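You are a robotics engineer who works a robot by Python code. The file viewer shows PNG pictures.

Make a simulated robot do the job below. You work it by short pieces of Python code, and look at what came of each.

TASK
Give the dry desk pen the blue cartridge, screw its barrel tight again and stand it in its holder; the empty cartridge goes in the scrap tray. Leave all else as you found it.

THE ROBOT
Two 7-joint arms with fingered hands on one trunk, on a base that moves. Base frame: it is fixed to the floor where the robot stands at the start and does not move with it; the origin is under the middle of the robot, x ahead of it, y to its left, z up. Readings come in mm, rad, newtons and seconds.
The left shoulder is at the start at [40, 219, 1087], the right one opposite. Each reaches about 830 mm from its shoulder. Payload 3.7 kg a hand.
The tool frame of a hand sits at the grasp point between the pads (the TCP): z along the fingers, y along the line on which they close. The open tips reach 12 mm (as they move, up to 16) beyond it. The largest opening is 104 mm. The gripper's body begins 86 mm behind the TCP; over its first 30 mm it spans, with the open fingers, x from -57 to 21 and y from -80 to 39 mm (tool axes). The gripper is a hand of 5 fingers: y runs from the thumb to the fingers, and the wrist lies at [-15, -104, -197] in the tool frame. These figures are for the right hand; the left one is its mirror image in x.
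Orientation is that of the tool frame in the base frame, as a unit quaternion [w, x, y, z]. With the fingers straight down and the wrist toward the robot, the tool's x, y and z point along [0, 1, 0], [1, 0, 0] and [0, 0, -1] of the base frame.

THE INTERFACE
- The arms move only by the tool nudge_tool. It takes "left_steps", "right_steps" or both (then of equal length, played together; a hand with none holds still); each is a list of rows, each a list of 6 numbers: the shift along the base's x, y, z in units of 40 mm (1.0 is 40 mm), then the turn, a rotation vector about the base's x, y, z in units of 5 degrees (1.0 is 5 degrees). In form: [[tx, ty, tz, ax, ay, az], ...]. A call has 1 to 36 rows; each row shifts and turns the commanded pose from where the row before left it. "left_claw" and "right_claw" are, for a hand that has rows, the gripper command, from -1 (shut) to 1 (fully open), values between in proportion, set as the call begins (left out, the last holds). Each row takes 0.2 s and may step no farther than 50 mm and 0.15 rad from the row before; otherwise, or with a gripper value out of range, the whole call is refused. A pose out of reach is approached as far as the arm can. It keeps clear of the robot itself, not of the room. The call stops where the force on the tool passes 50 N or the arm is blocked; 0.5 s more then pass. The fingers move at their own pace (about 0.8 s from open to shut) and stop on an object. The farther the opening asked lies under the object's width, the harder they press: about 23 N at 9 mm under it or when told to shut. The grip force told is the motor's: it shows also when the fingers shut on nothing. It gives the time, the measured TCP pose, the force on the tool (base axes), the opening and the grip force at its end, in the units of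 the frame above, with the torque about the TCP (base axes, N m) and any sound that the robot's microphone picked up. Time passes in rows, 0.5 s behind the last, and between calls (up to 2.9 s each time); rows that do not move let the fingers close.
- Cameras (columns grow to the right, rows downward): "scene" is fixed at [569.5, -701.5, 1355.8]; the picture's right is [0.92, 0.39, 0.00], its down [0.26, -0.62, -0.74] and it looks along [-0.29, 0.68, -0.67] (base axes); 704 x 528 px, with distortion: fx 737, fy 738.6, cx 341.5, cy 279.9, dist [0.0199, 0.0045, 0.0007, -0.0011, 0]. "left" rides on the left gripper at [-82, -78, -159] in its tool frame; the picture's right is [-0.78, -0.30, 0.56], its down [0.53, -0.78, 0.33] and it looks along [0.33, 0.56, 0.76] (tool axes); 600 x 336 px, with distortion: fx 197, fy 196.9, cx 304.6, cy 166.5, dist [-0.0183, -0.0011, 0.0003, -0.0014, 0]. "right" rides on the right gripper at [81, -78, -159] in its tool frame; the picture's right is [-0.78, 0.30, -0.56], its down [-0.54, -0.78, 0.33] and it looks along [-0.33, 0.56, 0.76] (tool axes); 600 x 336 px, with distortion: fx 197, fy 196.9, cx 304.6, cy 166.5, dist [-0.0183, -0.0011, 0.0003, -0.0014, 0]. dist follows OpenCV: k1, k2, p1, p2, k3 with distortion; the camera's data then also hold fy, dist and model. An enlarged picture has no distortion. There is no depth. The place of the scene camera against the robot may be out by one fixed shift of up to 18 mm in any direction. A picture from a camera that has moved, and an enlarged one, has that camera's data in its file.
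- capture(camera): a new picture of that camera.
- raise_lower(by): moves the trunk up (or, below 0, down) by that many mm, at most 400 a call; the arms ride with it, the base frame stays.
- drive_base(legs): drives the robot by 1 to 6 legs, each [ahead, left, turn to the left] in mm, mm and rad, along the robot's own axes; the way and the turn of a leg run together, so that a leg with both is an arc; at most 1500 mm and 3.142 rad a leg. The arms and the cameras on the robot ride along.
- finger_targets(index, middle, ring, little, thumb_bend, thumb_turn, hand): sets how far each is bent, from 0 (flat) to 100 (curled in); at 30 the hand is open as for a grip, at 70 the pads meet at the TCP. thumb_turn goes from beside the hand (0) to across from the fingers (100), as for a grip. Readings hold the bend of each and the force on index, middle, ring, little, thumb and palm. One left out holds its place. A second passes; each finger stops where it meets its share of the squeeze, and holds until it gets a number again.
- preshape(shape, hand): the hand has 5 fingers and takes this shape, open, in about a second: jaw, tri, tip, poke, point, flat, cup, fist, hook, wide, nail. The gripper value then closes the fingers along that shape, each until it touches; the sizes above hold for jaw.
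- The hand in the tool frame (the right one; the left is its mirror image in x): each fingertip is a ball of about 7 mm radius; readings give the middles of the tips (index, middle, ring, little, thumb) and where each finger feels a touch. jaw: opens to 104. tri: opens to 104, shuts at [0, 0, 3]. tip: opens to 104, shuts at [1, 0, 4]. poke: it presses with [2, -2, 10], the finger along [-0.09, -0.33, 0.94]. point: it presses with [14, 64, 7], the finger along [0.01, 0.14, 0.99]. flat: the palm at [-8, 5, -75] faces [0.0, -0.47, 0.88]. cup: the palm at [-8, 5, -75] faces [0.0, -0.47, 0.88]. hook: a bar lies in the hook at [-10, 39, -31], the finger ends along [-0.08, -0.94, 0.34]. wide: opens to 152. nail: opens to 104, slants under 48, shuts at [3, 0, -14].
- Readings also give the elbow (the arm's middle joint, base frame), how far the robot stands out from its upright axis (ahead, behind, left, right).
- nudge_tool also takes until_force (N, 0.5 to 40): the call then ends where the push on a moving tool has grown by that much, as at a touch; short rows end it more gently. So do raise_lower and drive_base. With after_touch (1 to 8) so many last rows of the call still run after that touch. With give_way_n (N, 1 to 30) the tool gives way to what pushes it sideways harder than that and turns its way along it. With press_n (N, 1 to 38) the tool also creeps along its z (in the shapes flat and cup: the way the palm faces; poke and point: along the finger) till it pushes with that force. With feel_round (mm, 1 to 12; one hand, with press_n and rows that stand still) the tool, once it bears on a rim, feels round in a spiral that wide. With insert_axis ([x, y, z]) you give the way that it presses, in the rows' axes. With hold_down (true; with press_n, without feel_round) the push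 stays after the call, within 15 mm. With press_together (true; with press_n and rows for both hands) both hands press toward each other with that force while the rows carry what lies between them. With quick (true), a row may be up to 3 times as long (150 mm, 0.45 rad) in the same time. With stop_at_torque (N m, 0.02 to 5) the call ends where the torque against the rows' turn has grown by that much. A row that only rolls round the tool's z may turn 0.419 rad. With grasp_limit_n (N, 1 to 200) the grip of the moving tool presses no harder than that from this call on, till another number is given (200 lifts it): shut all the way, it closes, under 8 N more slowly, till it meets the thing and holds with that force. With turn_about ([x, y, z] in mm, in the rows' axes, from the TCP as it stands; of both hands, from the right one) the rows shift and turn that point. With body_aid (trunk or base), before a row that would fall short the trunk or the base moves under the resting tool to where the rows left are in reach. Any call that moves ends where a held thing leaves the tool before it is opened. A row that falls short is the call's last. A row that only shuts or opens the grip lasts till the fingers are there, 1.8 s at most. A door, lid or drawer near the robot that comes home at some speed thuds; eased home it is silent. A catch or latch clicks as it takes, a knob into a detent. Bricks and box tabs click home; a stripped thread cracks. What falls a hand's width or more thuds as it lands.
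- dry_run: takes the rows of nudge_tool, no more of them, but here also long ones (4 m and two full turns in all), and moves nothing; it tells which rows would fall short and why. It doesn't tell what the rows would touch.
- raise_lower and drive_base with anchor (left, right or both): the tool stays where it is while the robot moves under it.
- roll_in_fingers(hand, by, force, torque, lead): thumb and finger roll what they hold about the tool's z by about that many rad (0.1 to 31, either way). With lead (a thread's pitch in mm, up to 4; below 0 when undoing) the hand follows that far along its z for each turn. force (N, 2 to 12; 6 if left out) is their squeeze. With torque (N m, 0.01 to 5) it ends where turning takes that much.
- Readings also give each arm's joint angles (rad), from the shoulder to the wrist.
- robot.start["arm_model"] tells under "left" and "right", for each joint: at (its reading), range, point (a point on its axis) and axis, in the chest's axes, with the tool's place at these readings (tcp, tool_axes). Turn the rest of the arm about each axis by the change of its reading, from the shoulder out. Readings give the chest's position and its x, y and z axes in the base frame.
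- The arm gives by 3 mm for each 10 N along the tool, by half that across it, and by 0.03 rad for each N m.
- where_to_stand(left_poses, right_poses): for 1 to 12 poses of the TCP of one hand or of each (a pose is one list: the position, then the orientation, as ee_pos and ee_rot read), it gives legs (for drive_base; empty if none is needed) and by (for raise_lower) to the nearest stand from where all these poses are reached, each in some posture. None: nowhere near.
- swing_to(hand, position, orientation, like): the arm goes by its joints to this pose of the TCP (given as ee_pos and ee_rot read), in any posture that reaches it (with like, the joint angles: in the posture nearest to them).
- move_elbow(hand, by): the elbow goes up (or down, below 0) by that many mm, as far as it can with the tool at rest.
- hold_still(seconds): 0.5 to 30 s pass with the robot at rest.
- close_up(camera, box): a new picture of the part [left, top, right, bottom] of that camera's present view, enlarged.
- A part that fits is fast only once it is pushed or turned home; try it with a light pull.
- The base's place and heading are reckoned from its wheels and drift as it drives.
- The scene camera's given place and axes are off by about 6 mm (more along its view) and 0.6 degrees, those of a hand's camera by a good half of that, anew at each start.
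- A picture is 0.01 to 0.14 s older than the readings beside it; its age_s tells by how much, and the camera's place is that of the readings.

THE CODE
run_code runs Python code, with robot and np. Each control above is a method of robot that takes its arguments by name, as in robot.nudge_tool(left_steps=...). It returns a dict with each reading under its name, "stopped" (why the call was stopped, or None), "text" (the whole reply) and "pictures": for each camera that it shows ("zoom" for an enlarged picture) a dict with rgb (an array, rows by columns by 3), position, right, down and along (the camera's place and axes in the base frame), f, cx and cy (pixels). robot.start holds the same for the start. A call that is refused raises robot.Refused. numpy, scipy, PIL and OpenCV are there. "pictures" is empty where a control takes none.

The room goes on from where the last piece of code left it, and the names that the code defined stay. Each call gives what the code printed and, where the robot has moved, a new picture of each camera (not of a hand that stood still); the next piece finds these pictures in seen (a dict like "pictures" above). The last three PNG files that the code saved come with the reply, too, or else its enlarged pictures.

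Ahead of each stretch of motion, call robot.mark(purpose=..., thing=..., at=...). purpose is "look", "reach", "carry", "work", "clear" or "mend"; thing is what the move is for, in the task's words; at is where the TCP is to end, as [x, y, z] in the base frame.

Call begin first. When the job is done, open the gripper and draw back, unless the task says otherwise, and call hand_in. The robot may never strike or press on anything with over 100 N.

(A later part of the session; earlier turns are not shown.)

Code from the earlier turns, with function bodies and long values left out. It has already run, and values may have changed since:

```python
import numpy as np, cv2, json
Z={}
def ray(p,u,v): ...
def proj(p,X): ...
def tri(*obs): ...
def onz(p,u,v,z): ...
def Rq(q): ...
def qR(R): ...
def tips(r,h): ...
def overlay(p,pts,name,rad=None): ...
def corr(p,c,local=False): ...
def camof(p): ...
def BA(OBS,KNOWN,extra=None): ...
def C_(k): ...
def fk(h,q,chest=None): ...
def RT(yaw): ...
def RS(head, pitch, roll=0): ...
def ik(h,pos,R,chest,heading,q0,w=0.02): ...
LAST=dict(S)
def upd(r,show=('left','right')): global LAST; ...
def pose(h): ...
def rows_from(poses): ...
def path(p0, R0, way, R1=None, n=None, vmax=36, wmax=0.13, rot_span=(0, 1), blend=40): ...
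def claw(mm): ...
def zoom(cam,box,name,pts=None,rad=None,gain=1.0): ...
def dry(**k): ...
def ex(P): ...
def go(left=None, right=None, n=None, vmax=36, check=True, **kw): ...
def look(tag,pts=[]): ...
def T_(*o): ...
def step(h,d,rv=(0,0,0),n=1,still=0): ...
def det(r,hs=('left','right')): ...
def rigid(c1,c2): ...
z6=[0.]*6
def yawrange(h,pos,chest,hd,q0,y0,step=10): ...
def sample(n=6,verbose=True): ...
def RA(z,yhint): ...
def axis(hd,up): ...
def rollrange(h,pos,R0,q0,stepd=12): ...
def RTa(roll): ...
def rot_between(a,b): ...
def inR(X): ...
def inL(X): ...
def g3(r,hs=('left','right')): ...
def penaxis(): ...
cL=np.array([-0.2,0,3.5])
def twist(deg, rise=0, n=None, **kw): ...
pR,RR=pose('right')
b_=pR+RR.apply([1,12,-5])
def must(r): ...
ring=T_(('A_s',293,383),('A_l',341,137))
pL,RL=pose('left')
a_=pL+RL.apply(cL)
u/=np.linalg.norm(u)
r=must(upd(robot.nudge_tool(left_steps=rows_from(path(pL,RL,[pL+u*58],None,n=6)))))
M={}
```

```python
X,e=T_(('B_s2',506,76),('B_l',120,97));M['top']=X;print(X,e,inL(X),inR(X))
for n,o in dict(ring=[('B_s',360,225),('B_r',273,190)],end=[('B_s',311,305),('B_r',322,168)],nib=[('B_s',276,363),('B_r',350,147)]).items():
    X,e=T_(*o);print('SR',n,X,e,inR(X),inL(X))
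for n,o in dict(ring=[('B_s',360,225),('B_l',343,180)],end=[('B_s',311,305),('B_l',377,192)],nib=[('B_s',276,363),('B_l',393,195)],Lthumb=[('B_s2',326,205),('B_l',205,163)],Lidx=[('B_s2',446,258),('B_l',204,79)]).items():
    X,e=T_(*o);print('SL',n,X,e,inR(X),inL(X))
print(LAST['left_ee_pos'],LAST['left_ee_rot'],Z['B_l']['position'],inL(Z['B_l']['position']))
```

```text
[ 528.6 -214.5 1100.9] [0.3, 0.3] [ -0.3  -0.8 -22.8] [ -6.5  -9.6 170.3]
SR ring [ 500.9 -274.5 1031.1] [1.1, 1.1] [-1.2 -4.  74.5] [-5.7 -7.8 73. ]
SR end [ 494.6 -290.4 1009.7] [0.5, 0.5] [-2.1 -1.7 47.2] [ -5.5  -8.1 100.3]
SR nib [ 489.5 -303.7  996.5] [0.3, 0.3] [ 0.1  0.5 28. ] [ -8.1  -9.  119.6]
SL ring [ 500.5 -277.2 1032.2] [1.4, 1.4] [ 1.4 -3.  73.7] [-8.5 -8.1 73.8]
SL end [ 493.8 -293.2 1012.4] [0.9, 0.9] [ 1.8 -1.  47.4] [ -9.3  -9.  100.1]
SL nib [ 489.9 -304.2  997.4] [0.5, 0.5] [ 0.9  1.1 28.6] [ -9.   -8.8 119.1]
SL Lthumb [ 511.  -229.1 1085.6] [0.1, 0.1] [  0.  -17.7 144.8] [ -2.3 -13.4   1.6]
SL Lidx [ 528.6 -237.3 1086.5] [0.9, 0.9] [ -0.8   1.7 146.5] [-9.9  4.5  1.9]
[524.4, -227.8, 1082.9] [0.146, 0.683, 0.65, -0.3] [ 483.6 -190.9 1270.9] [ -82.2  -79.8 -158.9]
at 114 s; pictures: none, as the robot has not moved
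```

```python
pL,RL=pose('left');pR,RR=pose('right');aS=RR.apply([0,0,1])
u=M['end']-M['top'];u/=np.linalg.norm(u)
ringp=M['top']+u*((M['ring']-M['top'])@u)
dR=rot_between(u,-aS);print(np.degrees(dR.magnitude()))
goal=pR+RR.apply([-0.2,0,6.5])
pL1=goal-dR.apply(ringp-pL);RL1=dR*RL
robot.mark(purpose='carry',thing='pen section into the right fingers',at=[float(v) for v in pL1])
rl=[z6]+rows_from(path(pL,RL,[pL1+aS*50,pL1],RL1,n=7,rot_span=(0,0.5),blend=10))
print(dry(left_steps=rl))
r=must(upd(robot.nudge_tool(left_steps=rl,right_steps=[z6]*len(rl),right_claw=claw(26))))
g3(r)
zoom('scene',[410,265,500,355],'C_s',gain=1.5)
zoom('left',[300,175,400,245],'C_l',gain=1.6)
zoom('right',[255,165,345,245],'C_r',gain=1.6)
```

```text
4.79294723338813
['every row is in reach']
left t 116.7 pos [508.9, -272.2, 1036.9] F [0.2, 0.5, 0.8] T [-0.02, -0.01, -0.01] gap 5.4 grip 10.9 ff [5.2, 9.1, 0.0, 0.1, 8.5, 0.0]
right t 116.7 pos [480.2, -319.1, 974.9] F [0.4, -0.5, 0.5] T [0.0, 0.03, -0.01] gap 24.2 grip 0.0 ff [0.0, 0.1, 0.0, 0.1, 0.1, 0.0]
left tips [-7.6, 8.1, 3.8] [9.5, 7.3, 3.6] [-0.1, -10.4, 2.5] touch [[-4.0, 3.8, 4.0], [4.7, 4.7, 6.4], None, None, [0.6, -5.7, 2.6]] ff [5.2, 9.1, 0.0, 0.1, 8.5, 0.0] grip 10.9
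right tips [8.8, 19.4, 5.2] [-7.6, 20.6, 3.6] [-0.6, -21.8, 3.5] touch None ff [0.0, 0.1, 0.0, 0.1, 0.1, 0.0] grip 0.0
at 117 s; pictures: scene, right, left, C_s.png, C_l.png, C_r.png
```

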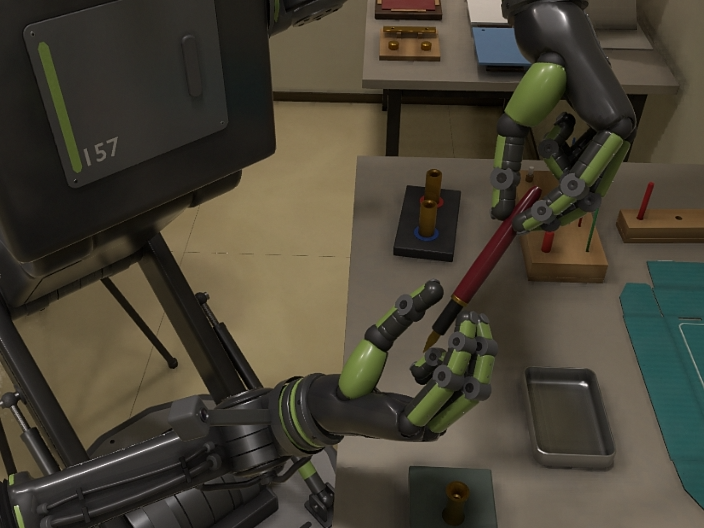

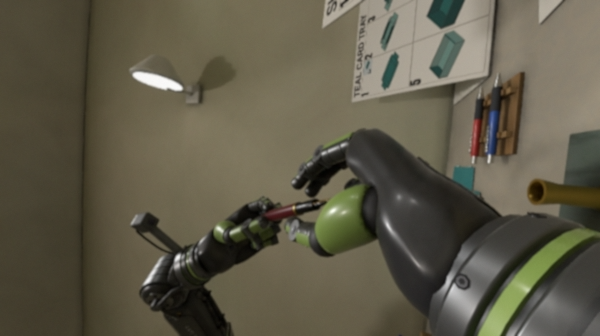

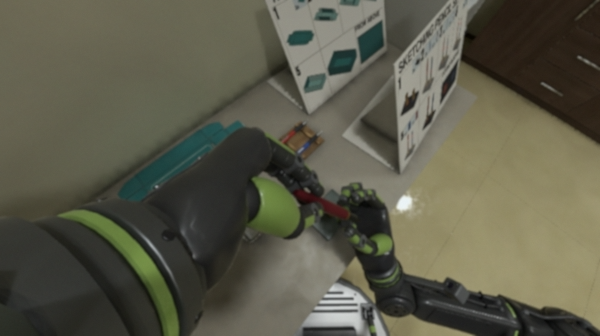

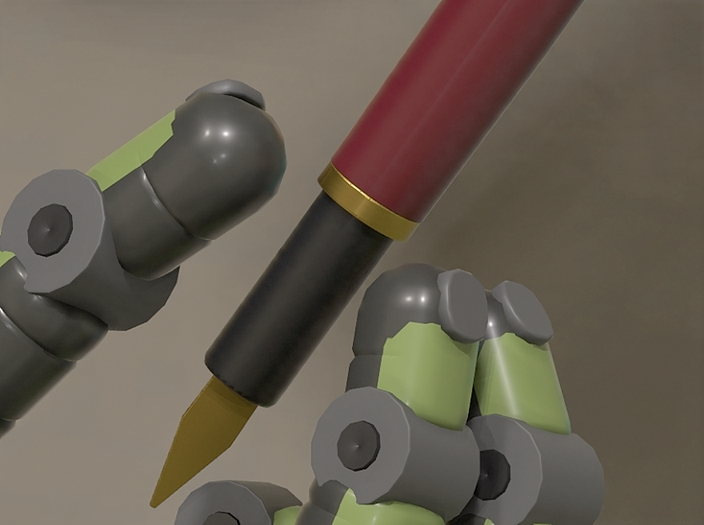

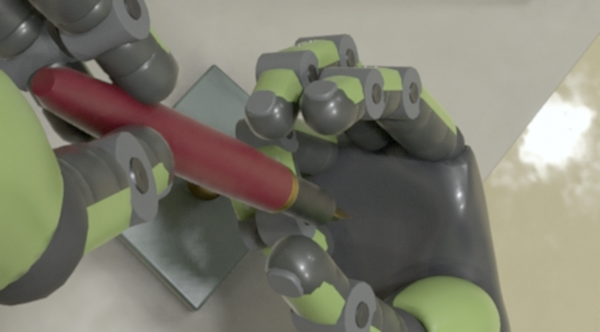

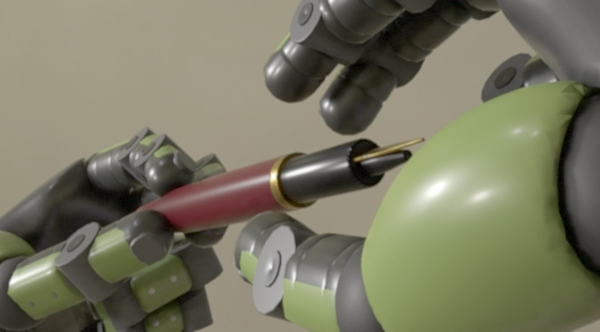

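```python
for n,o in dict(ring=[('C_s',361,210),('C_r',291,181),('C_l',288,193)],end=[('C_s',238,382),('C_r',365,163),('C_l',326,208)],nib=[('C_s',153,506),('C_r',423,139),('C_l',350,216)],
  thumb=[('C_s',222,155),('C_l',295,264),('C_r',274,249)],idx=[('C_s',417,326),('C_r',294,72),('C_l',327,107)],mid=[('C_r',349,104),('C_l',271,113)]).items():
    X,e=T_(*o);M[n]=X;print(n,X,e,inR(X),inL(X),'| SR only',inR(T_(*o[:2])[0]))
```

```text
ring [ 480.8 -312.4  979.7] [0.4, 0.4, 0.3] [-1.6 -2.8  7.6] [-2.3 -9.2 74.7] | SR only [-1.9 -2.9  7.8]
end [ 472.4 -326.3  958.1] [0.8, 0.4, 0.8] [ -3.1  -3.2 -19.4] [ -2.1 -10.8 101.7] | SR only [ -3.1  -3.8 -19.6]
nib [ 466.8 -337.1  943.6] [1.5, 0.5, 1.2] [ -3.1  -2.7 -38.3] [ -3.2 -11.6 120.6] | SR only [ -2.2  -3.3 -39. ]
thumb [ 462.9 -306.2  976.5] [1.4, 1.4, 0.1] [ -0.9 -21.4   2.9] [  4.7 -26.7  78.6] | SR only [ -0.9 -21.3   2.8]
idx [ 494.8 -333.3  983.7] [1.1, 0.4, 1.0] [ 9.5 19.8  3.4] [-22.1   6.3  79. ] | SR only [10.  19.3  3. ]
mid [ 502.3 -322.2  972.3] [0.4, 0.4] [-8.1 20.7  3.3] [-6.6 14.5 80.4] | SR only [-8.1 20.7  3.3]
at 117 s; pictures: none, as the robot has not moved
```

```python
robot.mark(purpose='work',thing='hold the pen section',at=[480,-319,975])
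d=pose('right')[1].apply([1.8,2.3,-2.0])
r=must(upd(robot.nudge_tool(left_steps=step('l',d))))
r=must(upd(robot.nudge_tool(right_steps=[z6]*6,right_claw=-1,grasp_limit_n=7.5)))
g3(r)
m0,r=sample(2);g3(r)
zoom('scene',[410,265,500,355],'D_s',gain=1.5)
zoom('left',[315,185,375,235],'D_l',gain=1.6)
zoom('right',[275,175,345,235],'D_r',gain=1.8)
```

```text
left t 117.9 pos [510.1, -276.0, 1036.9] F [-0.5, 0.3, -0.5] T [-0.02, 0.01, -0.02] gap 5.0 grip 11.9 ff [3.4, 6.4, 0.1, 0.1, 10.3, 0.0]
right t 117.9 pos [480.3, -319.5, 974.9] F [-0.3, -0.2, -0.6] T [-0.02, 0.0, 0.0] gap 24.2 grip 0.0 ff [0.1, 0.1, 0.0, 0.0, 0.1, 0.0]
left t 120.2 pos [509.7, -276.7, 1037.5] F [-0.6, 0.9, -0.5] T [0.04, -0.02, 0.0] gap 5.1 grip 12.6 ff [8.3, 13.0, 0.1, 0.0, 10.7, 0.1]
right t 120.2 pos [480.2, -319.4, 974.9] F [0.1, -1.0, 0.1] T [-0.01, 0.04, -0.03] gap 5.7 grip 5.2 ff [1.4, 3.6, 0.0, 0.0, 3.8, 0.1]
left tips [-9.5, 6.3, 3.9] [9.7, 6.4, 3.4] [0.0, -10.4, 2.4] touch [[-5.9, 4.5, 3.5], [6.4, 4.1, 7.3], None, None, [0.0, -4.8, 3.1]] ff [8.3, 13.0, 0.1, 0.0, 10.7, 0.1] grip 12.6
right tips [9.2, 5.7, 3.5] [-8.3, 10.7, 4.0] [0.5, -10.7, 2.0] touch [[4.4, 3.7, 4.6], [-5.2, 5.5, 8.2], None, None, [0.5, -5.6, 2.9]] ff [1.4, 3.6, 0.0, 0.0, 3.8, 0.1] grip 5.2
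TL [ 0.065 -0.015 -0.01 ] TR [ 0.01   0.045 -0.02 ] FL [0.  1.  0.1] FR [-0.2 -0.9  0.1] grip [12.  12.2] [4.7 5.5] sdT 0.011
left tips [-8.5, 6.2, 3.7] [10.0, 4.7, 3.1] [0.0, -10.4, 2.4] touch [[-6.0, 2.7, 3.6], [5.8, 3.6, 8.2], None, None, [-0.4, -4.9, 2.6]] ff [6.8, 10.5, 0.1, 0.1, 10.3, 0.0] grip 12.2
right tips [9.0, 5.5, 3.7] [-8.3, 10.7, 4.0] [0.0, -10.4, 2.1] touch [[5.1, 2.3, 5.5], [-4.7, 5.9, 7.1], None, None, [-0.9, -5.1, 1.5]] ff [1.0, 4.1, 0.0, 0.0, 4.3, 0.0] grip 5.5
at 121 s; pictures: scene, right, left, D_s.png, D_l.png, D_r.png
```

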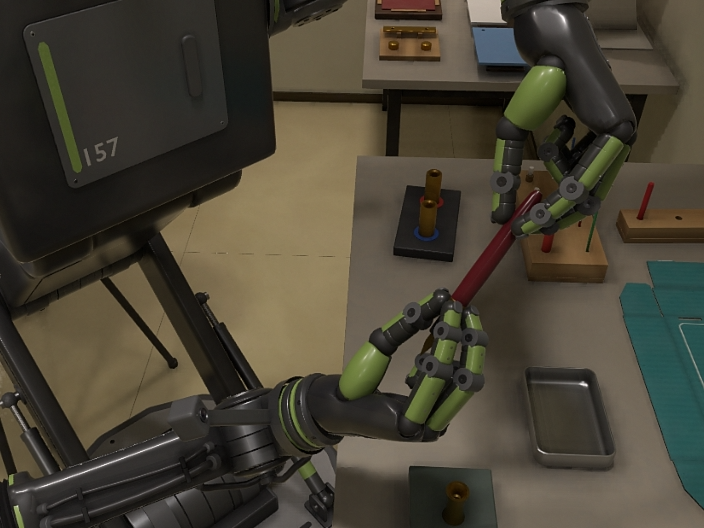

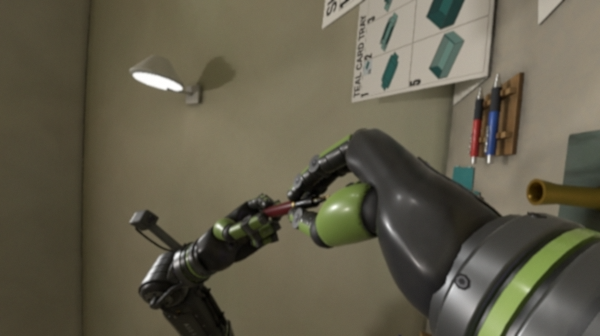

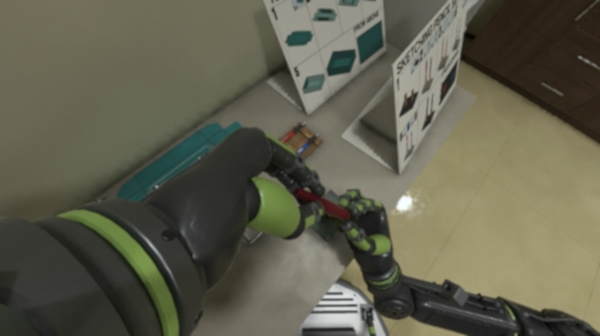

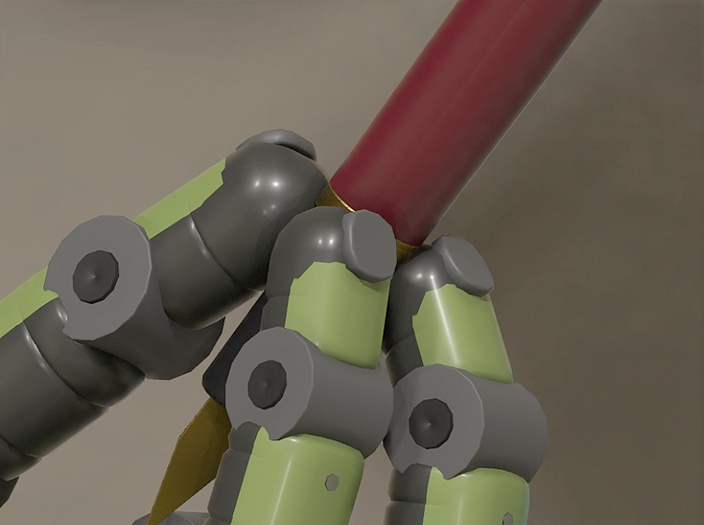

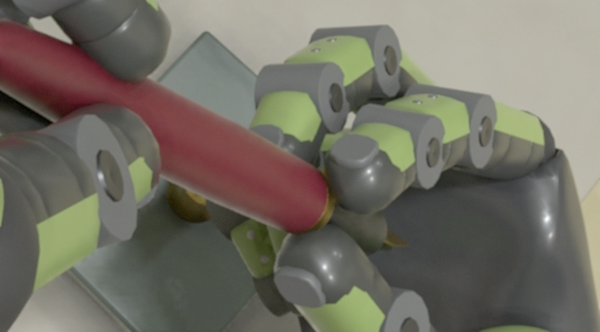

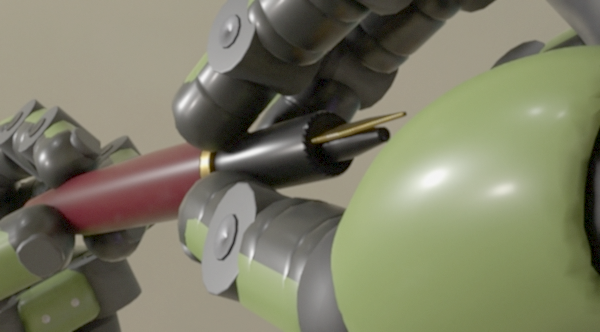

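```python
r=must(upd(robot.nudge_tool(right_steps=[z6]*4,right_claw=-1,grasp_limit_n=11)))
g3(r,('right',))
m0,r=sample(2);g3(r,('right',))
zoom('scene',[410,265,500,355],'E_s',gain=1.5)
zoom('right',[275,175,345,235],'E_r',gain=1.8)
```

```text
left t 122.1 pos [509.8, -276.5, 1037.7] F [0.8, 1.6, 0.3] T [0.05, -0.05, -0.02] gap 4.2 grip 11.8 ff [6.9, 10.5, 0.1, 0.0, 10.6, 0.1]
right t 122.1 pos [480.2, -319.6, 974.6] F [-0.8, -0.9, 0.4] T [0.02, 0.03, -0.06] gap 2.9 grip 9.3 ff [3.6, 7.1, 0.0, 0.0, 7.3, 0.1]
right tips [8.2, 5.6, 4.1] [-8.3, 10.7, 4.0] [-0.1, -10.1, 2.8] touch [[3.8, 2.7, 6.5], [-4.9, 6.4, 9.8], None, None, [-1.0, -4.2, 3.1]] ff [3.6, 7.1, 0.0, 0.0, 7.3, 0.1] grip 9.3
TL [ 0.09 -0.05  0.01] TR [ 0.025  0.045 -0.05 ] FL [0.2 1.5 0.5] FR [ 0.  -1.4  0.3] grip [12.2 11.7] [ 9.4 11.1] sdT 0.025
right tips [8.2, 5.6, 4.1] [-8.3, 10.7, 4.0] [-0.1, -10.1, 2.8] touch [[3.7, 2.9, 6.2], [-4.7, 6.6, 9.9], None, None, [-1.7, -4.0, 3.5]] ff [3.9, 6.9, 0.0, 0.0, 7.4, 0.0] grip 11.1
at 123 s; pictures: scene, E_s.png, E_r.png
```

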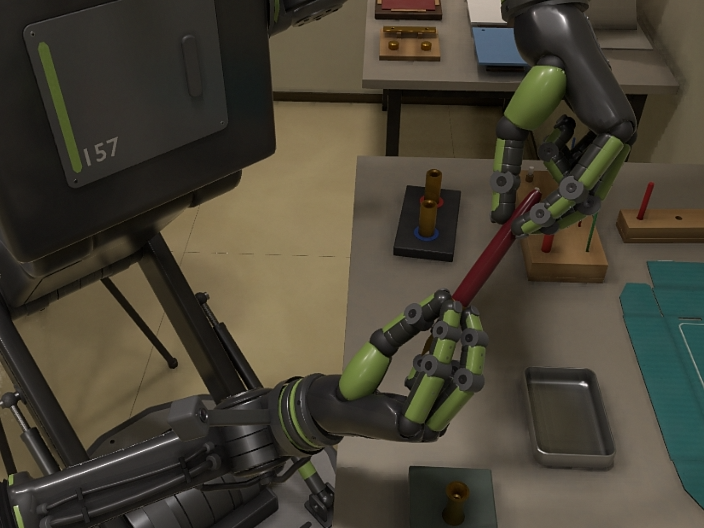

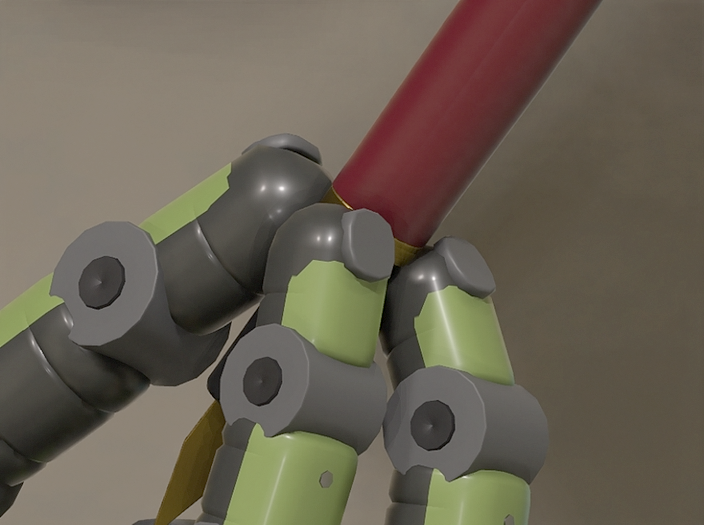

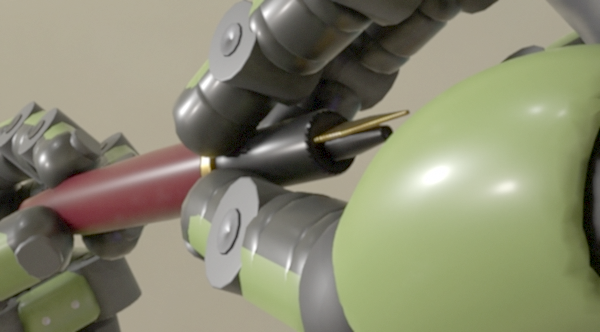

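```python
cL=np.array([0.3,0,3.5]);cR=np.array([-1.0,1.0,4])
robot.mark(purpose='work',thing='unscrew the barrel',at=[510,-276,1038])
u=penaxis()[1];print('axial T before',m0[:3]@u,m0[3:6]@u)
r=twist(32,n=5);g3(r)
m1,r=sample(3);u=penaxis()[1];print('axial T L,R',m1[:3]@u,m1[3:6]@u);g3(r)
zoom('scene',[410,265,500,355],'F_s',gain=1.5)
zoom('right',[275,175,345,235],'F_r',gain=1.8)
```

```text
axial T before 0.011544795494444909 -0.005767119354281463
left t 124.6 pos [509.2, -276.7, 1037.8] F [-0.4, -0.1, 1.7] T [0.03, -0.01, -0.04] gap 3.9 grip 7.9 ff [12.3, 12.7, 0.0, 0.0, 8.6, 0.0]
right t 124.6 pos [480.6, -320.3, 974.2] F [0.9, -0.3, -1.1] T [-0.01, 0.1, -0.01] gap 3.4 grip 10.7 ff [7.2, 11.9, 0.0, 0.1, 9.8, 0.0]
left tips [-8.7, 4.4, 3.5] [10.3, 6.6, 4.1] [2.2, -9.4, 2.3] touch [[-5.4, 4.4, 3.8], [5.9, 4.4, 8.2], None, None, [0.8, -4.7, 3.7]] ff [12.3, 12.7, 0.0, 0.0, 8.6, 0.0] grip 7.9
right tips [8.9, 6.1, 4.2] [-9.9, 8.8, 4.6] [1.0, -9.3, 1.9] touch [[4.9, 3.5, 4.6], [-5.0, 6.1, 10.0], None, None, [0.0, -4.6, 2.6]] ff [7.2, 11.9, 0.0, 0.1, 9.8, 0.0] grip 10.7
TL [ 0.003 -0.027 -0.043] TR [ 0.003  0.07  -0.017] FL [-0.6  0.6  0.8] FR [ 0.7 -0.5 -0. ] grip [8.4 8.7 9. ] [10.8 11.2 10.6] sdT 0.015
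axial T L,R -0.04682105573490527 0.025303017190090735
left tips [-8.7, 5.0, 4.2] [10.0, 5.9, 4.3] [1.3, -10.5, 2.0] touch [[-5.5, 3.8, 3.6], [6.4, 4.4, 6.5], None, None, [1.1, -4.1, 3.2]] ff [11.9, 10.4, 0.0, 0.1, 7.0, 0.0] grip 9.0
right tips [8.9, 6.1, 4.2] [-9.9, 8.8, 4.6] [0.2, -9.2, 1.0] touch [[5.2, 4.4, 4.7], [-5.1, 6.0, 10.1], None, None, [0.8, -3.4, 2.5]] ff [7.2, 12.5, 0.0, 0.0, 10.1, 0.1] grip 10.6
at 126 s; pictures: scene, left, F_s.png, F_r.png
```

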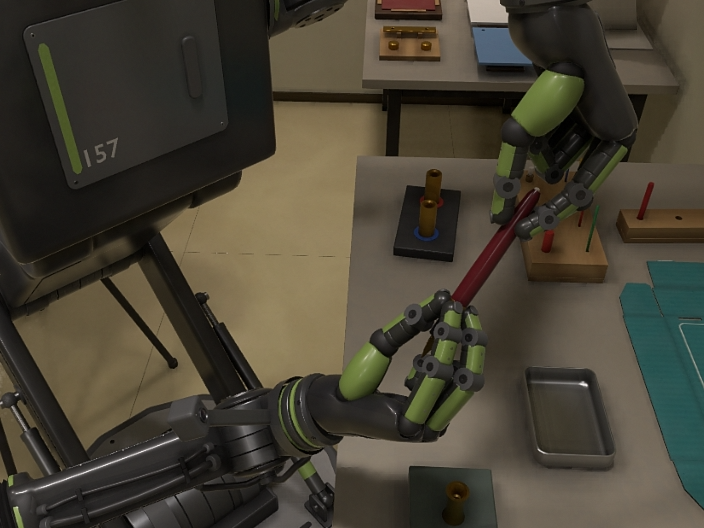

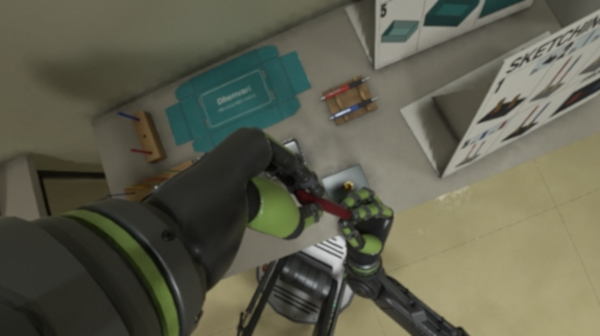

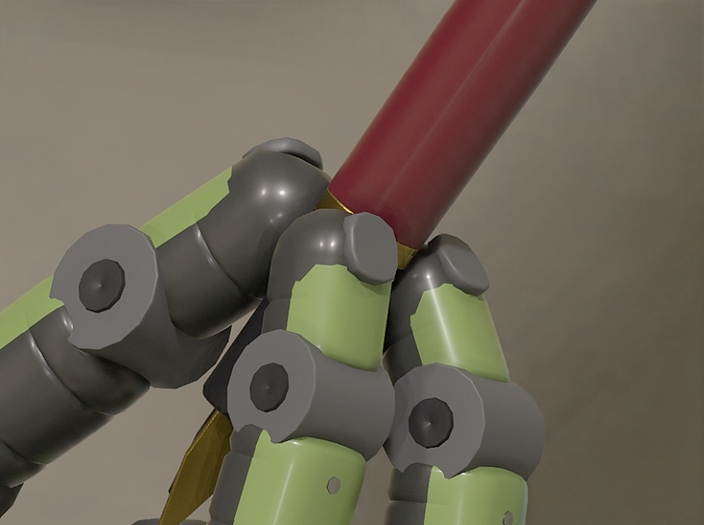

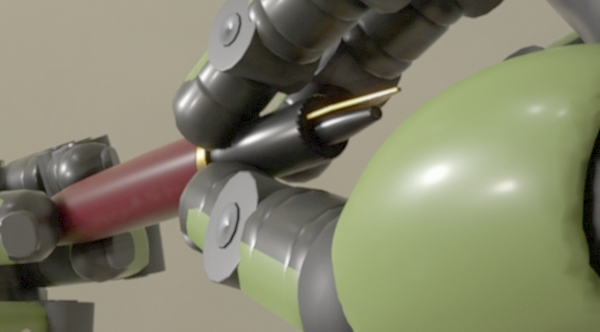

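```python
cR=np.array([-0.8,2.5,4])
r=twist(30,n=5);g3(r)
m1,r=sample(3);u=penaxis()[1];print('axial T L,R',m1[:3]@u,m1[3:6]@u);g3(r)
zoom('scene',[410,265,500,355],'G_s',gain=1.5)
zoom('right',[275,175,345,235],'G_r',gain=1.8)
```

```text
left t 127.6 pos [508.1, -275.9, 1037.3] F [-0.8, 1.4, 1.2] T [0.01, 0.03, -0.09] gap 3.3 grip 11.9 ff [15.4, 17.9, 0.0, 0.0, 10.3, 0.0]
right t 127.6 pos [480.6, -321.0, 973.9] F [1.4, -2.2, -0.3] T [0.07, 0.02, 0.01] gap 1.2 grip 11.5 ff [9.0, 0.0, 0.0, 0.1, 6.6, 0.0]
left tips [-9.1, 6.8, 4.1] [9.3, 5.8, 4.2] [-0.9, -10.3, 2.5] touch [[-6.7, 4.9, 4.2], [4.8, 3.4, 9.0], None, None, [-0.8, -5.2, 3.2]] ff [15.4, 17.9, 0.0, 0.0, 10.3, 0.0] grip 11.9
right tips [9.8, 9.2, 5.4] [-8.8, 2.1, 0.1] [-3.9, -5.5, 0.6] touch [[7.3, 7.2, 6.3], None, None, None, [-0.7, -1.4, 1.5]] ff [9.0, 0.0, 0.0, 0.1, 6.6, 0.0] grip 11.5
TL [ 0.06   0.013 -0.053] TR [ 0.053 -0.007 -0.013] FL [0.  2.8 1.6] FR [-0.2 -2.6 -0.1] grip [12.2 12.2 12. ] [11.1 10.7 10.6] sdT 0.017
axial T L,R -0.014176800133403758 0.0026855414808438023
left tips [-9.1, 6.8, 4.1] [9.3, 5.8, 4.2] [-0.9, -10.3, 2.5] touch [[-5.5, 4.3, 3.9], [5.0, 4.0, 9.6], None, None, [-1.3, -5.0, 3.2]] ff [14.9, 17.4, 0.1, 0.1, 10.1, 0.1] grip 12.0
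right tips [10.4, 9.0, 5.8] [-9.5, 1.2, 0.9] [-3.5, -5.8, 1.8] touch [[6.8, 7.5, 7.0], [-4.2, 2.7, 3.9], None, None, [-1.3, 0.1, 2.7]] ff [11.3, 3.6, 0.0, 0.0, 8.5, 0.0] grip 10.6
at 129 s; pictures: scene, right, left, G_s.png, G_r.png
```

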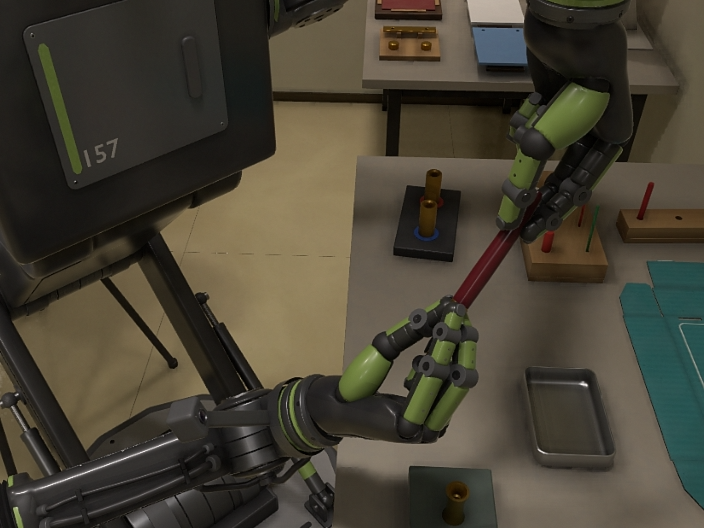

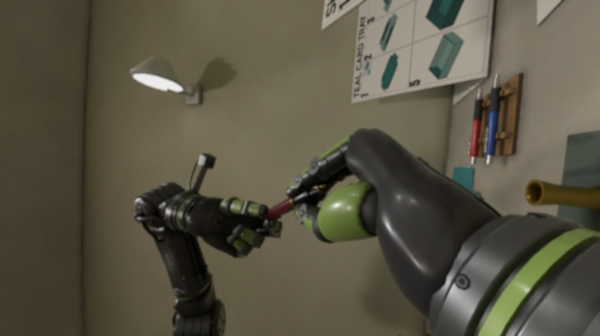

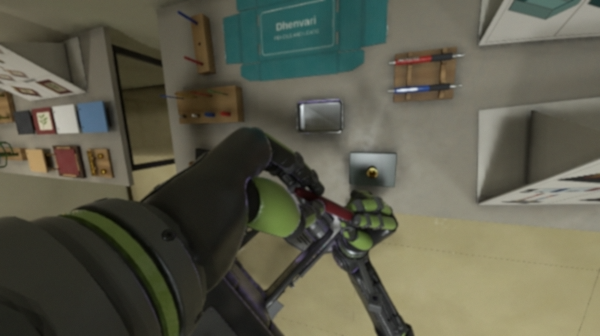

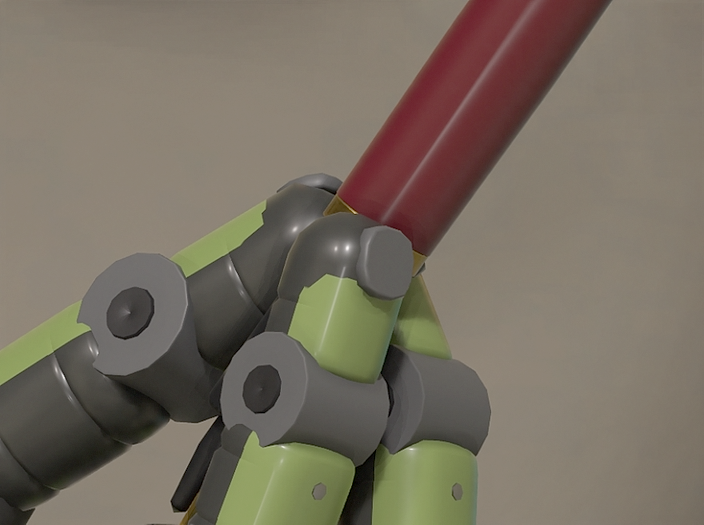

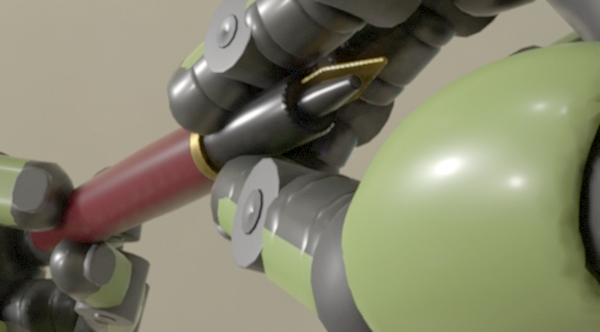

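```python
robot.mark(purpose='mend',thing='free the pen section for a caged side grip',at=[525,-245,1080])
r=upd(robot.finger_targets(thumb_bend=48,hand='right'));g3(r)
zoom('scene',[410,170,570,355],'H_s',gain=1.5)
zoom('left',[285,175,385,245],'H_l',gain=1.6)
zoom('right',[245,165,345,245],'H_r',gain=1.8)
```

```text
left t 130.4 pos [507.8, -276.0, 1037.0] F [-0.4, 1.8, 0.6] T [0.08, 0.07, -0.04] gap 4.8 grip 12.3 ff [16.2, 21.0, 0.0, 0.1, 10.4, 0.0]
right t 130.4 pos [479.8, -320.9, 975.4] F [0.8, -3.0, -1.1] T [0.02, 0.01, 0.0] gap 30.6 grip 4.0 ff [5.0, 2.8, 0.0, 0.0, 0.0, 0.0]
left tips [-9.1, 6.8, 4.1] [8.7, 5.9, 3.2] [-0.9, -10.3, 2.5] touch [[-5.8, 4.5, 3.7], [4.7, 2.6, 9.2], None, None, [-0.5, -4.6, 3.1]] ff [16.2, 21.0, 0.0, 0.1, 10.4, 0.0] grip 12.3
right tips [10.3, 7.9, 6.4] [-9.4, -0.1, 0.2] [-8.2, -34.3, 2.8] touch [[5.4, 5.9, 7.6], [-3.6, 2.6, -0.1], None, None, None] ff [5.0, 2.8, 0.0, 0.0, 0.0, 0.0] grip 4.0
at 130 s; pictures: scene, right, H_s.png, H_l.png, H_r.png
```

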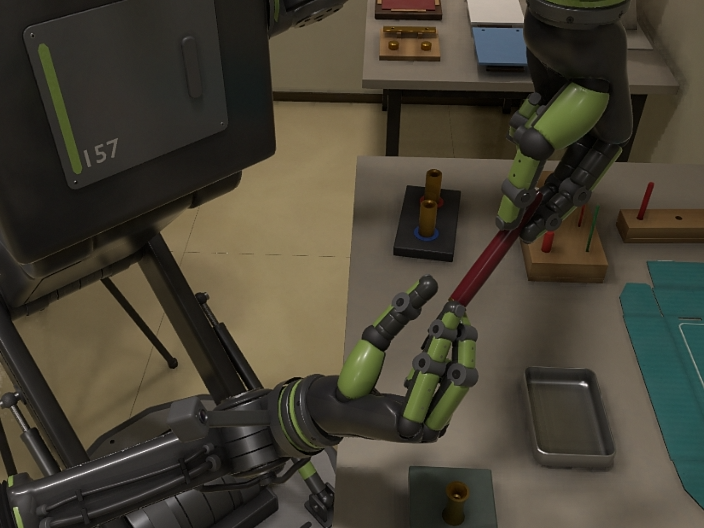

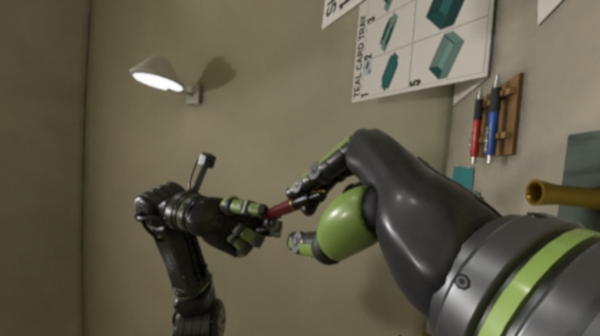

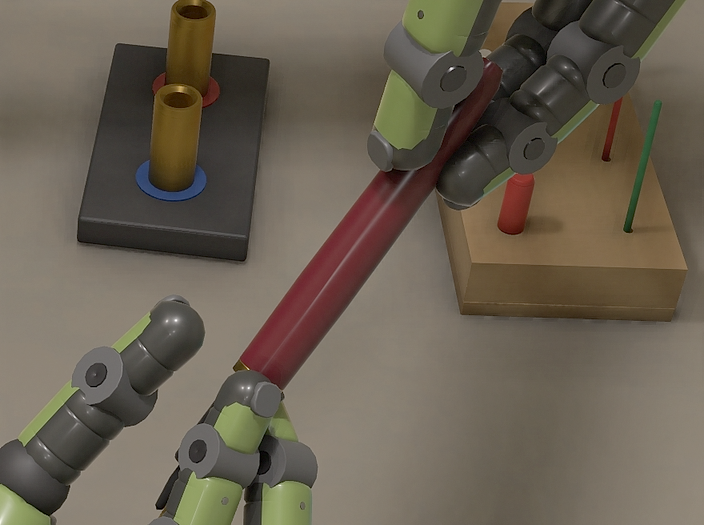

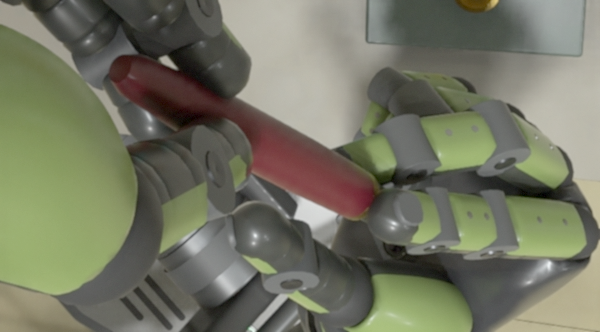

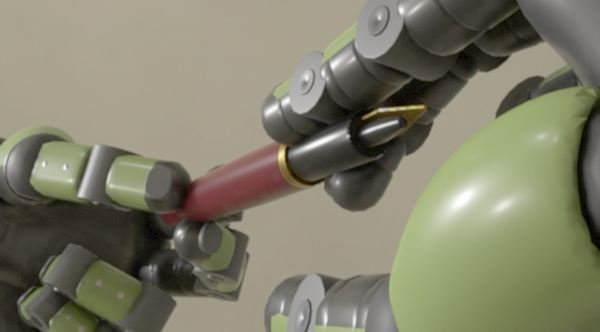

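```python
pL,RL=pose('left');u=penaxis()[1]
rl=[z6]*2+rows_from(path(pL,RL,[pL+u*80],None,n=6))
r=upd(robot.nudge_tool(left_steps=rl,right_steps=[z6]*len(rl),right_claw=claw(44)));g3(r)
must(r)
r=upd(robot.preshape(shape='fist',hand='right'));print(r['right_fingertips'],r['right_bend'],r['right_finger forces'])
zoom('scene',[335,265,515,445],'I_s',pts=tips(LAST,'right'),gain=1.6)
zoom('right',[275,125,405,265],'I_r',pts=tips(LAST,'right'),gain=1.8)
zoom('left',[315,180,395,260],'I_l',gain=1.8)
```

```text
left t 133.1 pos [534.8, -230.2, 1099.0] F [0.2, 0.5, -0.2] T [0.02, -0.01, -0.01] gap 4.2 grip 8.5 ff [9.6, 10.0, 0.0, 0.0, 6.7, 0.0]
right t 133.1 pos [479.7, -320.5, 973.8] F [-0.4, -0.2, -0.3] T [0.02, 0.01, 0.0] gap 44.7 grip 0.0 ff [0.0, 0.0, 0.0, 0.1, 0.0, 0.0]
left tips [-8.9, 5.4, 3.5] [8.7, 5.9, 3.2] [0.7, -11.9, 2.3] touch [[-3.9, 4.0, 3.8], [6.3, 3.3, 3.0], None, None, [0.8, -6.8, 2.6]] ff [9.6, 10.0, 0.0, 0.0, 6.7, 0.0] grip 8.5
right tips [9.2, 28.7, 4.2] [-9.3, 29.0, 3.4] [0.2, -31.1, 3.0] touch None ff [0.0, 0.0, 0.0, 0.1, 0.0, 0.0] grip 0.0
left t 134.7 pos [534.9, -230.4, 1099.4] F [0.8, 0.4, 0.9] T [0.03, -0.02, -0.01] gap 4.2 grip 8.2 ff [9.5, 9.9, 0.0, 0.1, 6.7, 0.0]
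right t 134.7 pos [479.6, -320.4, 973.9] F [-0.5, -0.1, 0.7] T [0.01, -0.01, 0.03] gap 0.2 grip 0.1 ff [0.1, 0.0, 0.0, 0.0, 0.0, 0.1]
[[6.6, -6.5, -54.5], [-9.8, -8.2, -52.4], [-25.3, -9.8, -59.4], [-36.9, -10.9, -61.2], [20.8, 20.1, -19.1]] [97.0, 97.0, 98.0, 96.0, 87.0, 65.0] [0.1, 0.0, 0.0, 0.0, 0.0, 0.1]
at 135 s; pictures: scene, right, left, I_s.png, I_r.png, I_l.png
```

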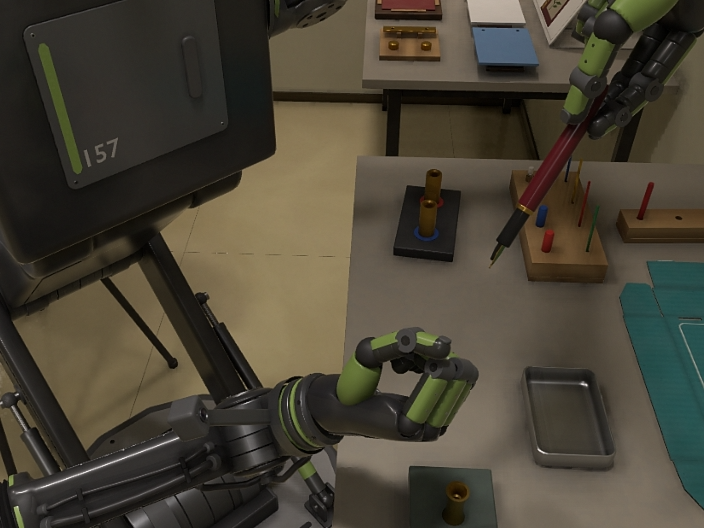

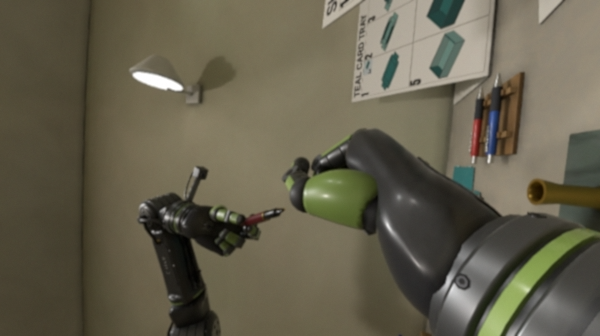

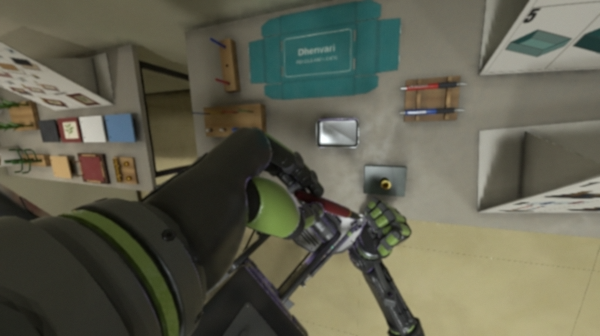

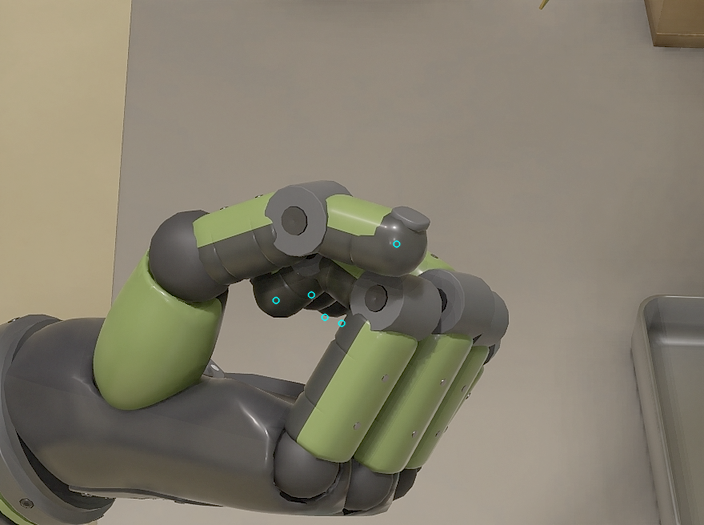

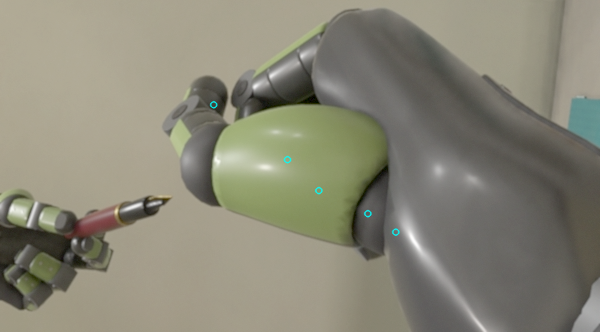

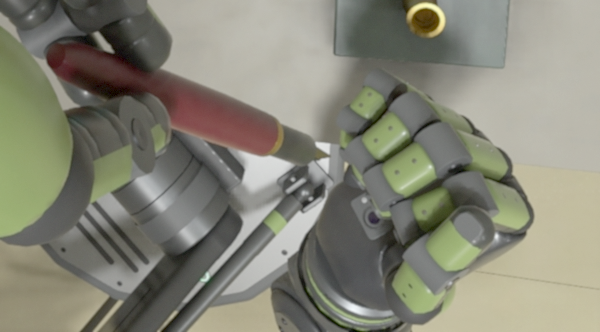

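```python
def onplaneR(k,u,v,x,h='right'):
    p,R=pose(h);o,d=ray(C_(k),u,v);o=R.inv().apply(o-p);d=R.inv().apply(d);return (o+d*(x-o[0])/d[0]).round(1)
for n,u_,v_,x in(('th tip',397,244,20.8),('th IP',293,221,27),('th MCP',193,254,17),('idx PIP',376,299,14),('idx MCP',308,464,7),('idx tip',276,296,6.6),('mid PIP',437,300,-2)):
    print(n,onplaneR('I_s',u_,v_,x))
r=upd(robot.finger_targets(thumb_bend=78,thumb_turn=100,hand='right'));print(r['right_fingertips'],r['right_bend'],r['right_finger forces'])
zoom('scene',[335,265,515,445],'J_s',pts=tips(LAST,'right'),gain=1.6)
zoom('left',[335,180,415,260],'J_l',gain=1.8)
zoom('right',[275,125,405,265],'J_r',pts=tips(LAST,'right'),gain=1.8)
```

```text
th tip [ 20.8  20.3 -19. ]
th IP [ 27.   -2.8 -30. ]
th MCP [ 17.  -27.7 -57.2]
idx PIP [ 14.   20.3 -34.5]
idx MCP [  7.   26.7 -79.3]
idx tip [  6.6  -7.  -53.6]
mid PIP [ -2.   25.7 -29.1]
left t 136.0 pos [535.0, -230.4, 1099.4] F [-1.0, 0.6, -0.2] T [0.03, 0.05, 0.01] gap 3.8 grip 8.3 ff [9.3, 9.2, 0.0, 0.1, 6.8, 0.0]
right t 136.0 pos [479.7, -320.4, 973.9] F [-0.6, 0.7, 0.0] T [0.02, -0.02, -0.02] gap 37.8 grip 0.0 ff [0.0, 0.1, 0.1, 0.0, 0.1, 0.0]
[[6.3, -5.8, -57.8], [-9.9, -6.1, -57.1], [-24.9, -9.5, -62.7], [-37.4, -10.5, -66.5], [11.2, 9.5, -9.1]] [100.0, 100.0, 100.0, 100.0, 81.0, 91.0] [0.0, 0.1, 0.1, 0.0, 0.1, 0.0]
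at 136 s; pictures: scene, right, J_s.png, J_l.png, J_r.png
```

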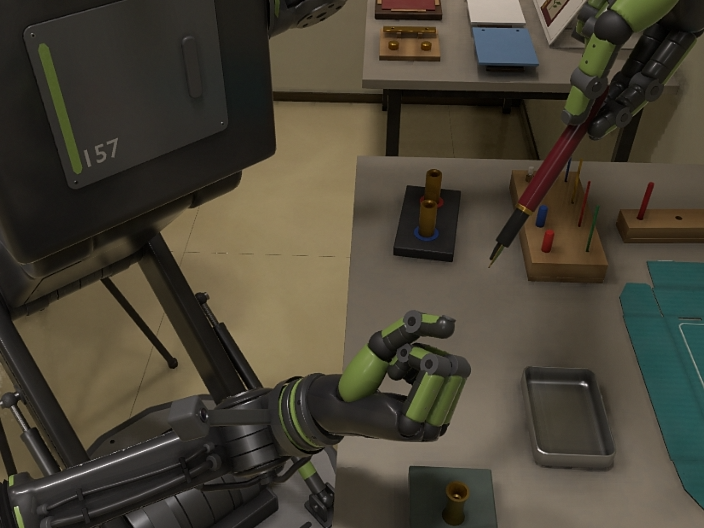

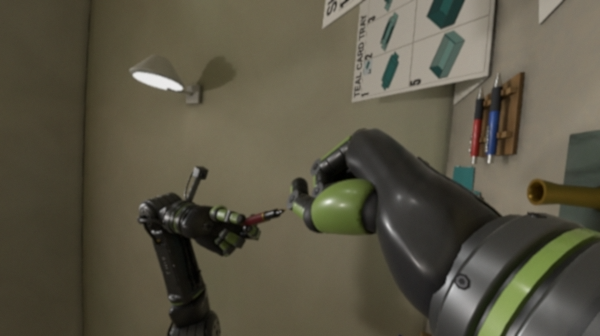

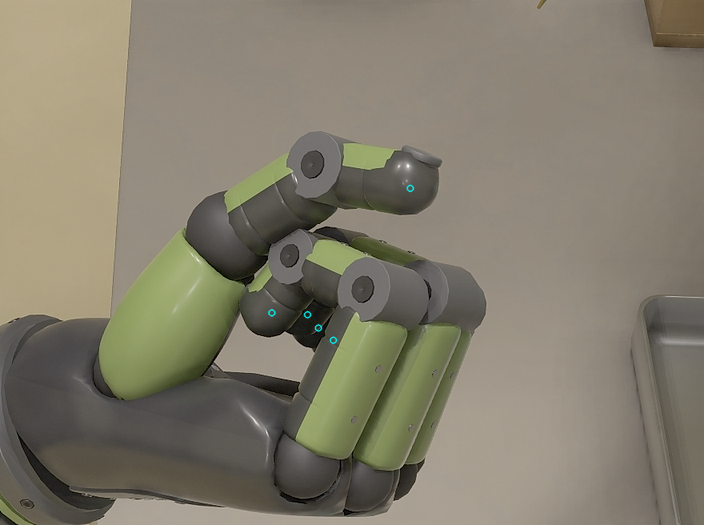

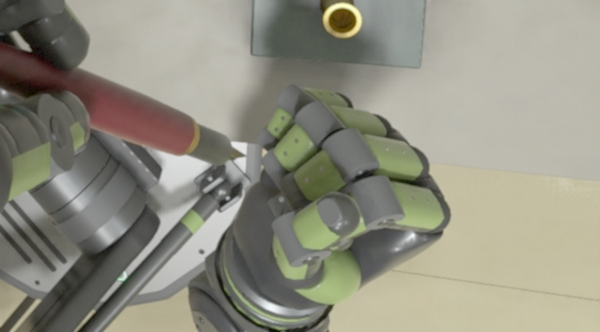

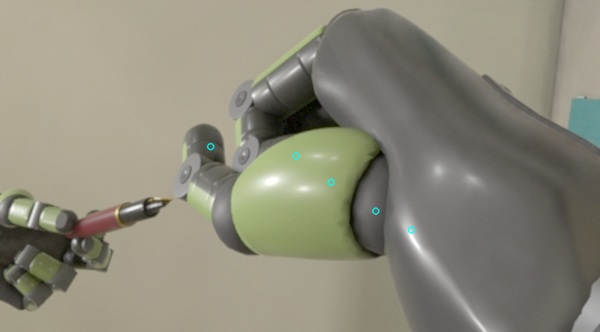

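```python
r=upd(robot.hold_still(seconds=0.6),show=());print(r['right_fingertips'],r['right_bend'])
zoom('scene',[360,300,480,400],'K_s',pts=tips(LAST,'right'),gain=1.7)
zoom('left',[355,195,405,255],'K_l',gain=1.8)
zoom('right',[280,155,340,225],'K_r',gain=1.8)
for n,o in (('th tip',[('J_s',409,182),('J_r',203,141),('J_l',337,214)]),('th IP disc',[('J_s',313,164),('J_r',184,177)]),('idx PIP disc',[('J_s',362,288),('J_r',240,100)]),('idx DIP disc',[('J_s',289,255),('J_r',244,155)])):
    X,e=T_(*o);print(n,inR(X),e)
```

```text
[[6.3, -5.8, -57.8], [-9.9, -6.1, -57.1], [-24.9, -9.5, -62.7], [-37.4, -10.5, -66.5], [10.3, 9.4, -8.4]] [100.0, 100.0, 100.0, 100.0, 80.0, 93.0]
th tip [13.8  9.7 -7.4] [0.2, 1.0, 1.2]
th IP disc [ 20.6 -11.4 -17.7] [0.5, 0.5]
idx PIP disc [ 18.   17.9 -33.8] [0.2, 0.2]
idx DIP disc [ 14.2  -5.8 -41.3] [0.4, 0.4]
at 137 s; pictures: scene, K_s.png, K_l.png, K_r.png
```

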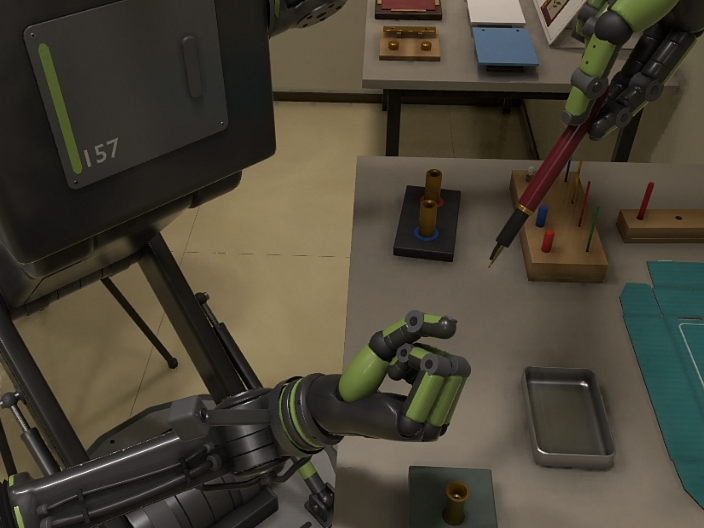

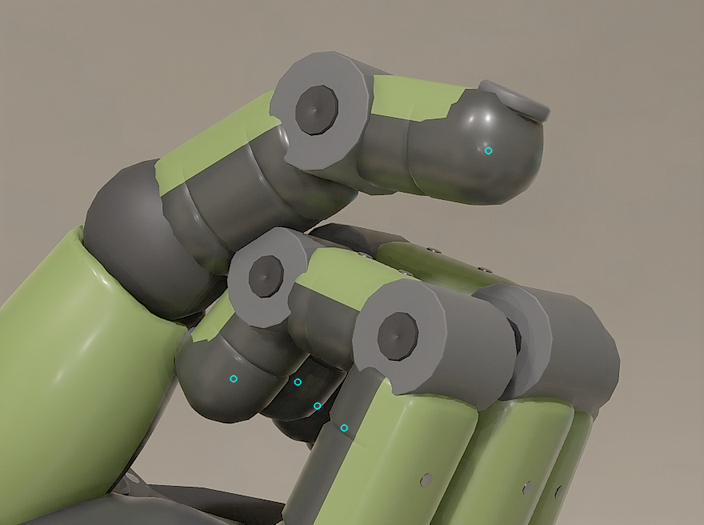

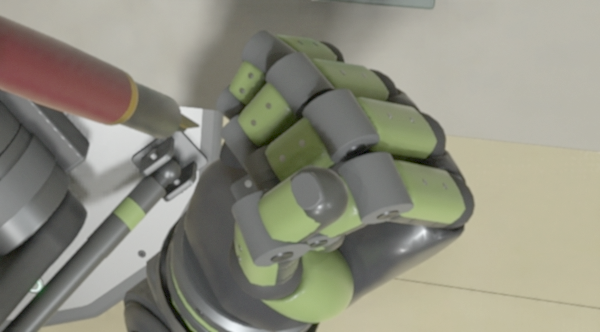

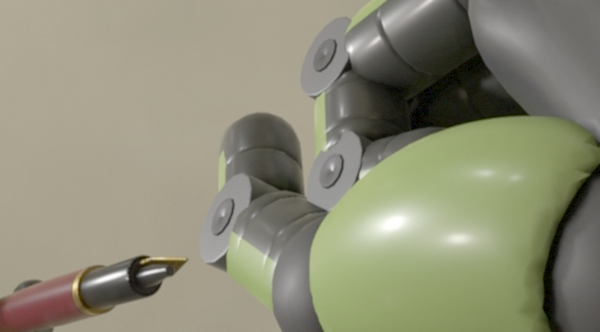

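```python
zoom('scene',[470,85,630,280],'L_s',gain=1.5)
zoom('left',[285,175,385,245],'L_l',gain=1.6)
zoom('right',[215,185,305,245],'L_r',gain=1.8)
```

```text
at 137 s; pictures: L_s.png, L_l.png, L_r.png
```

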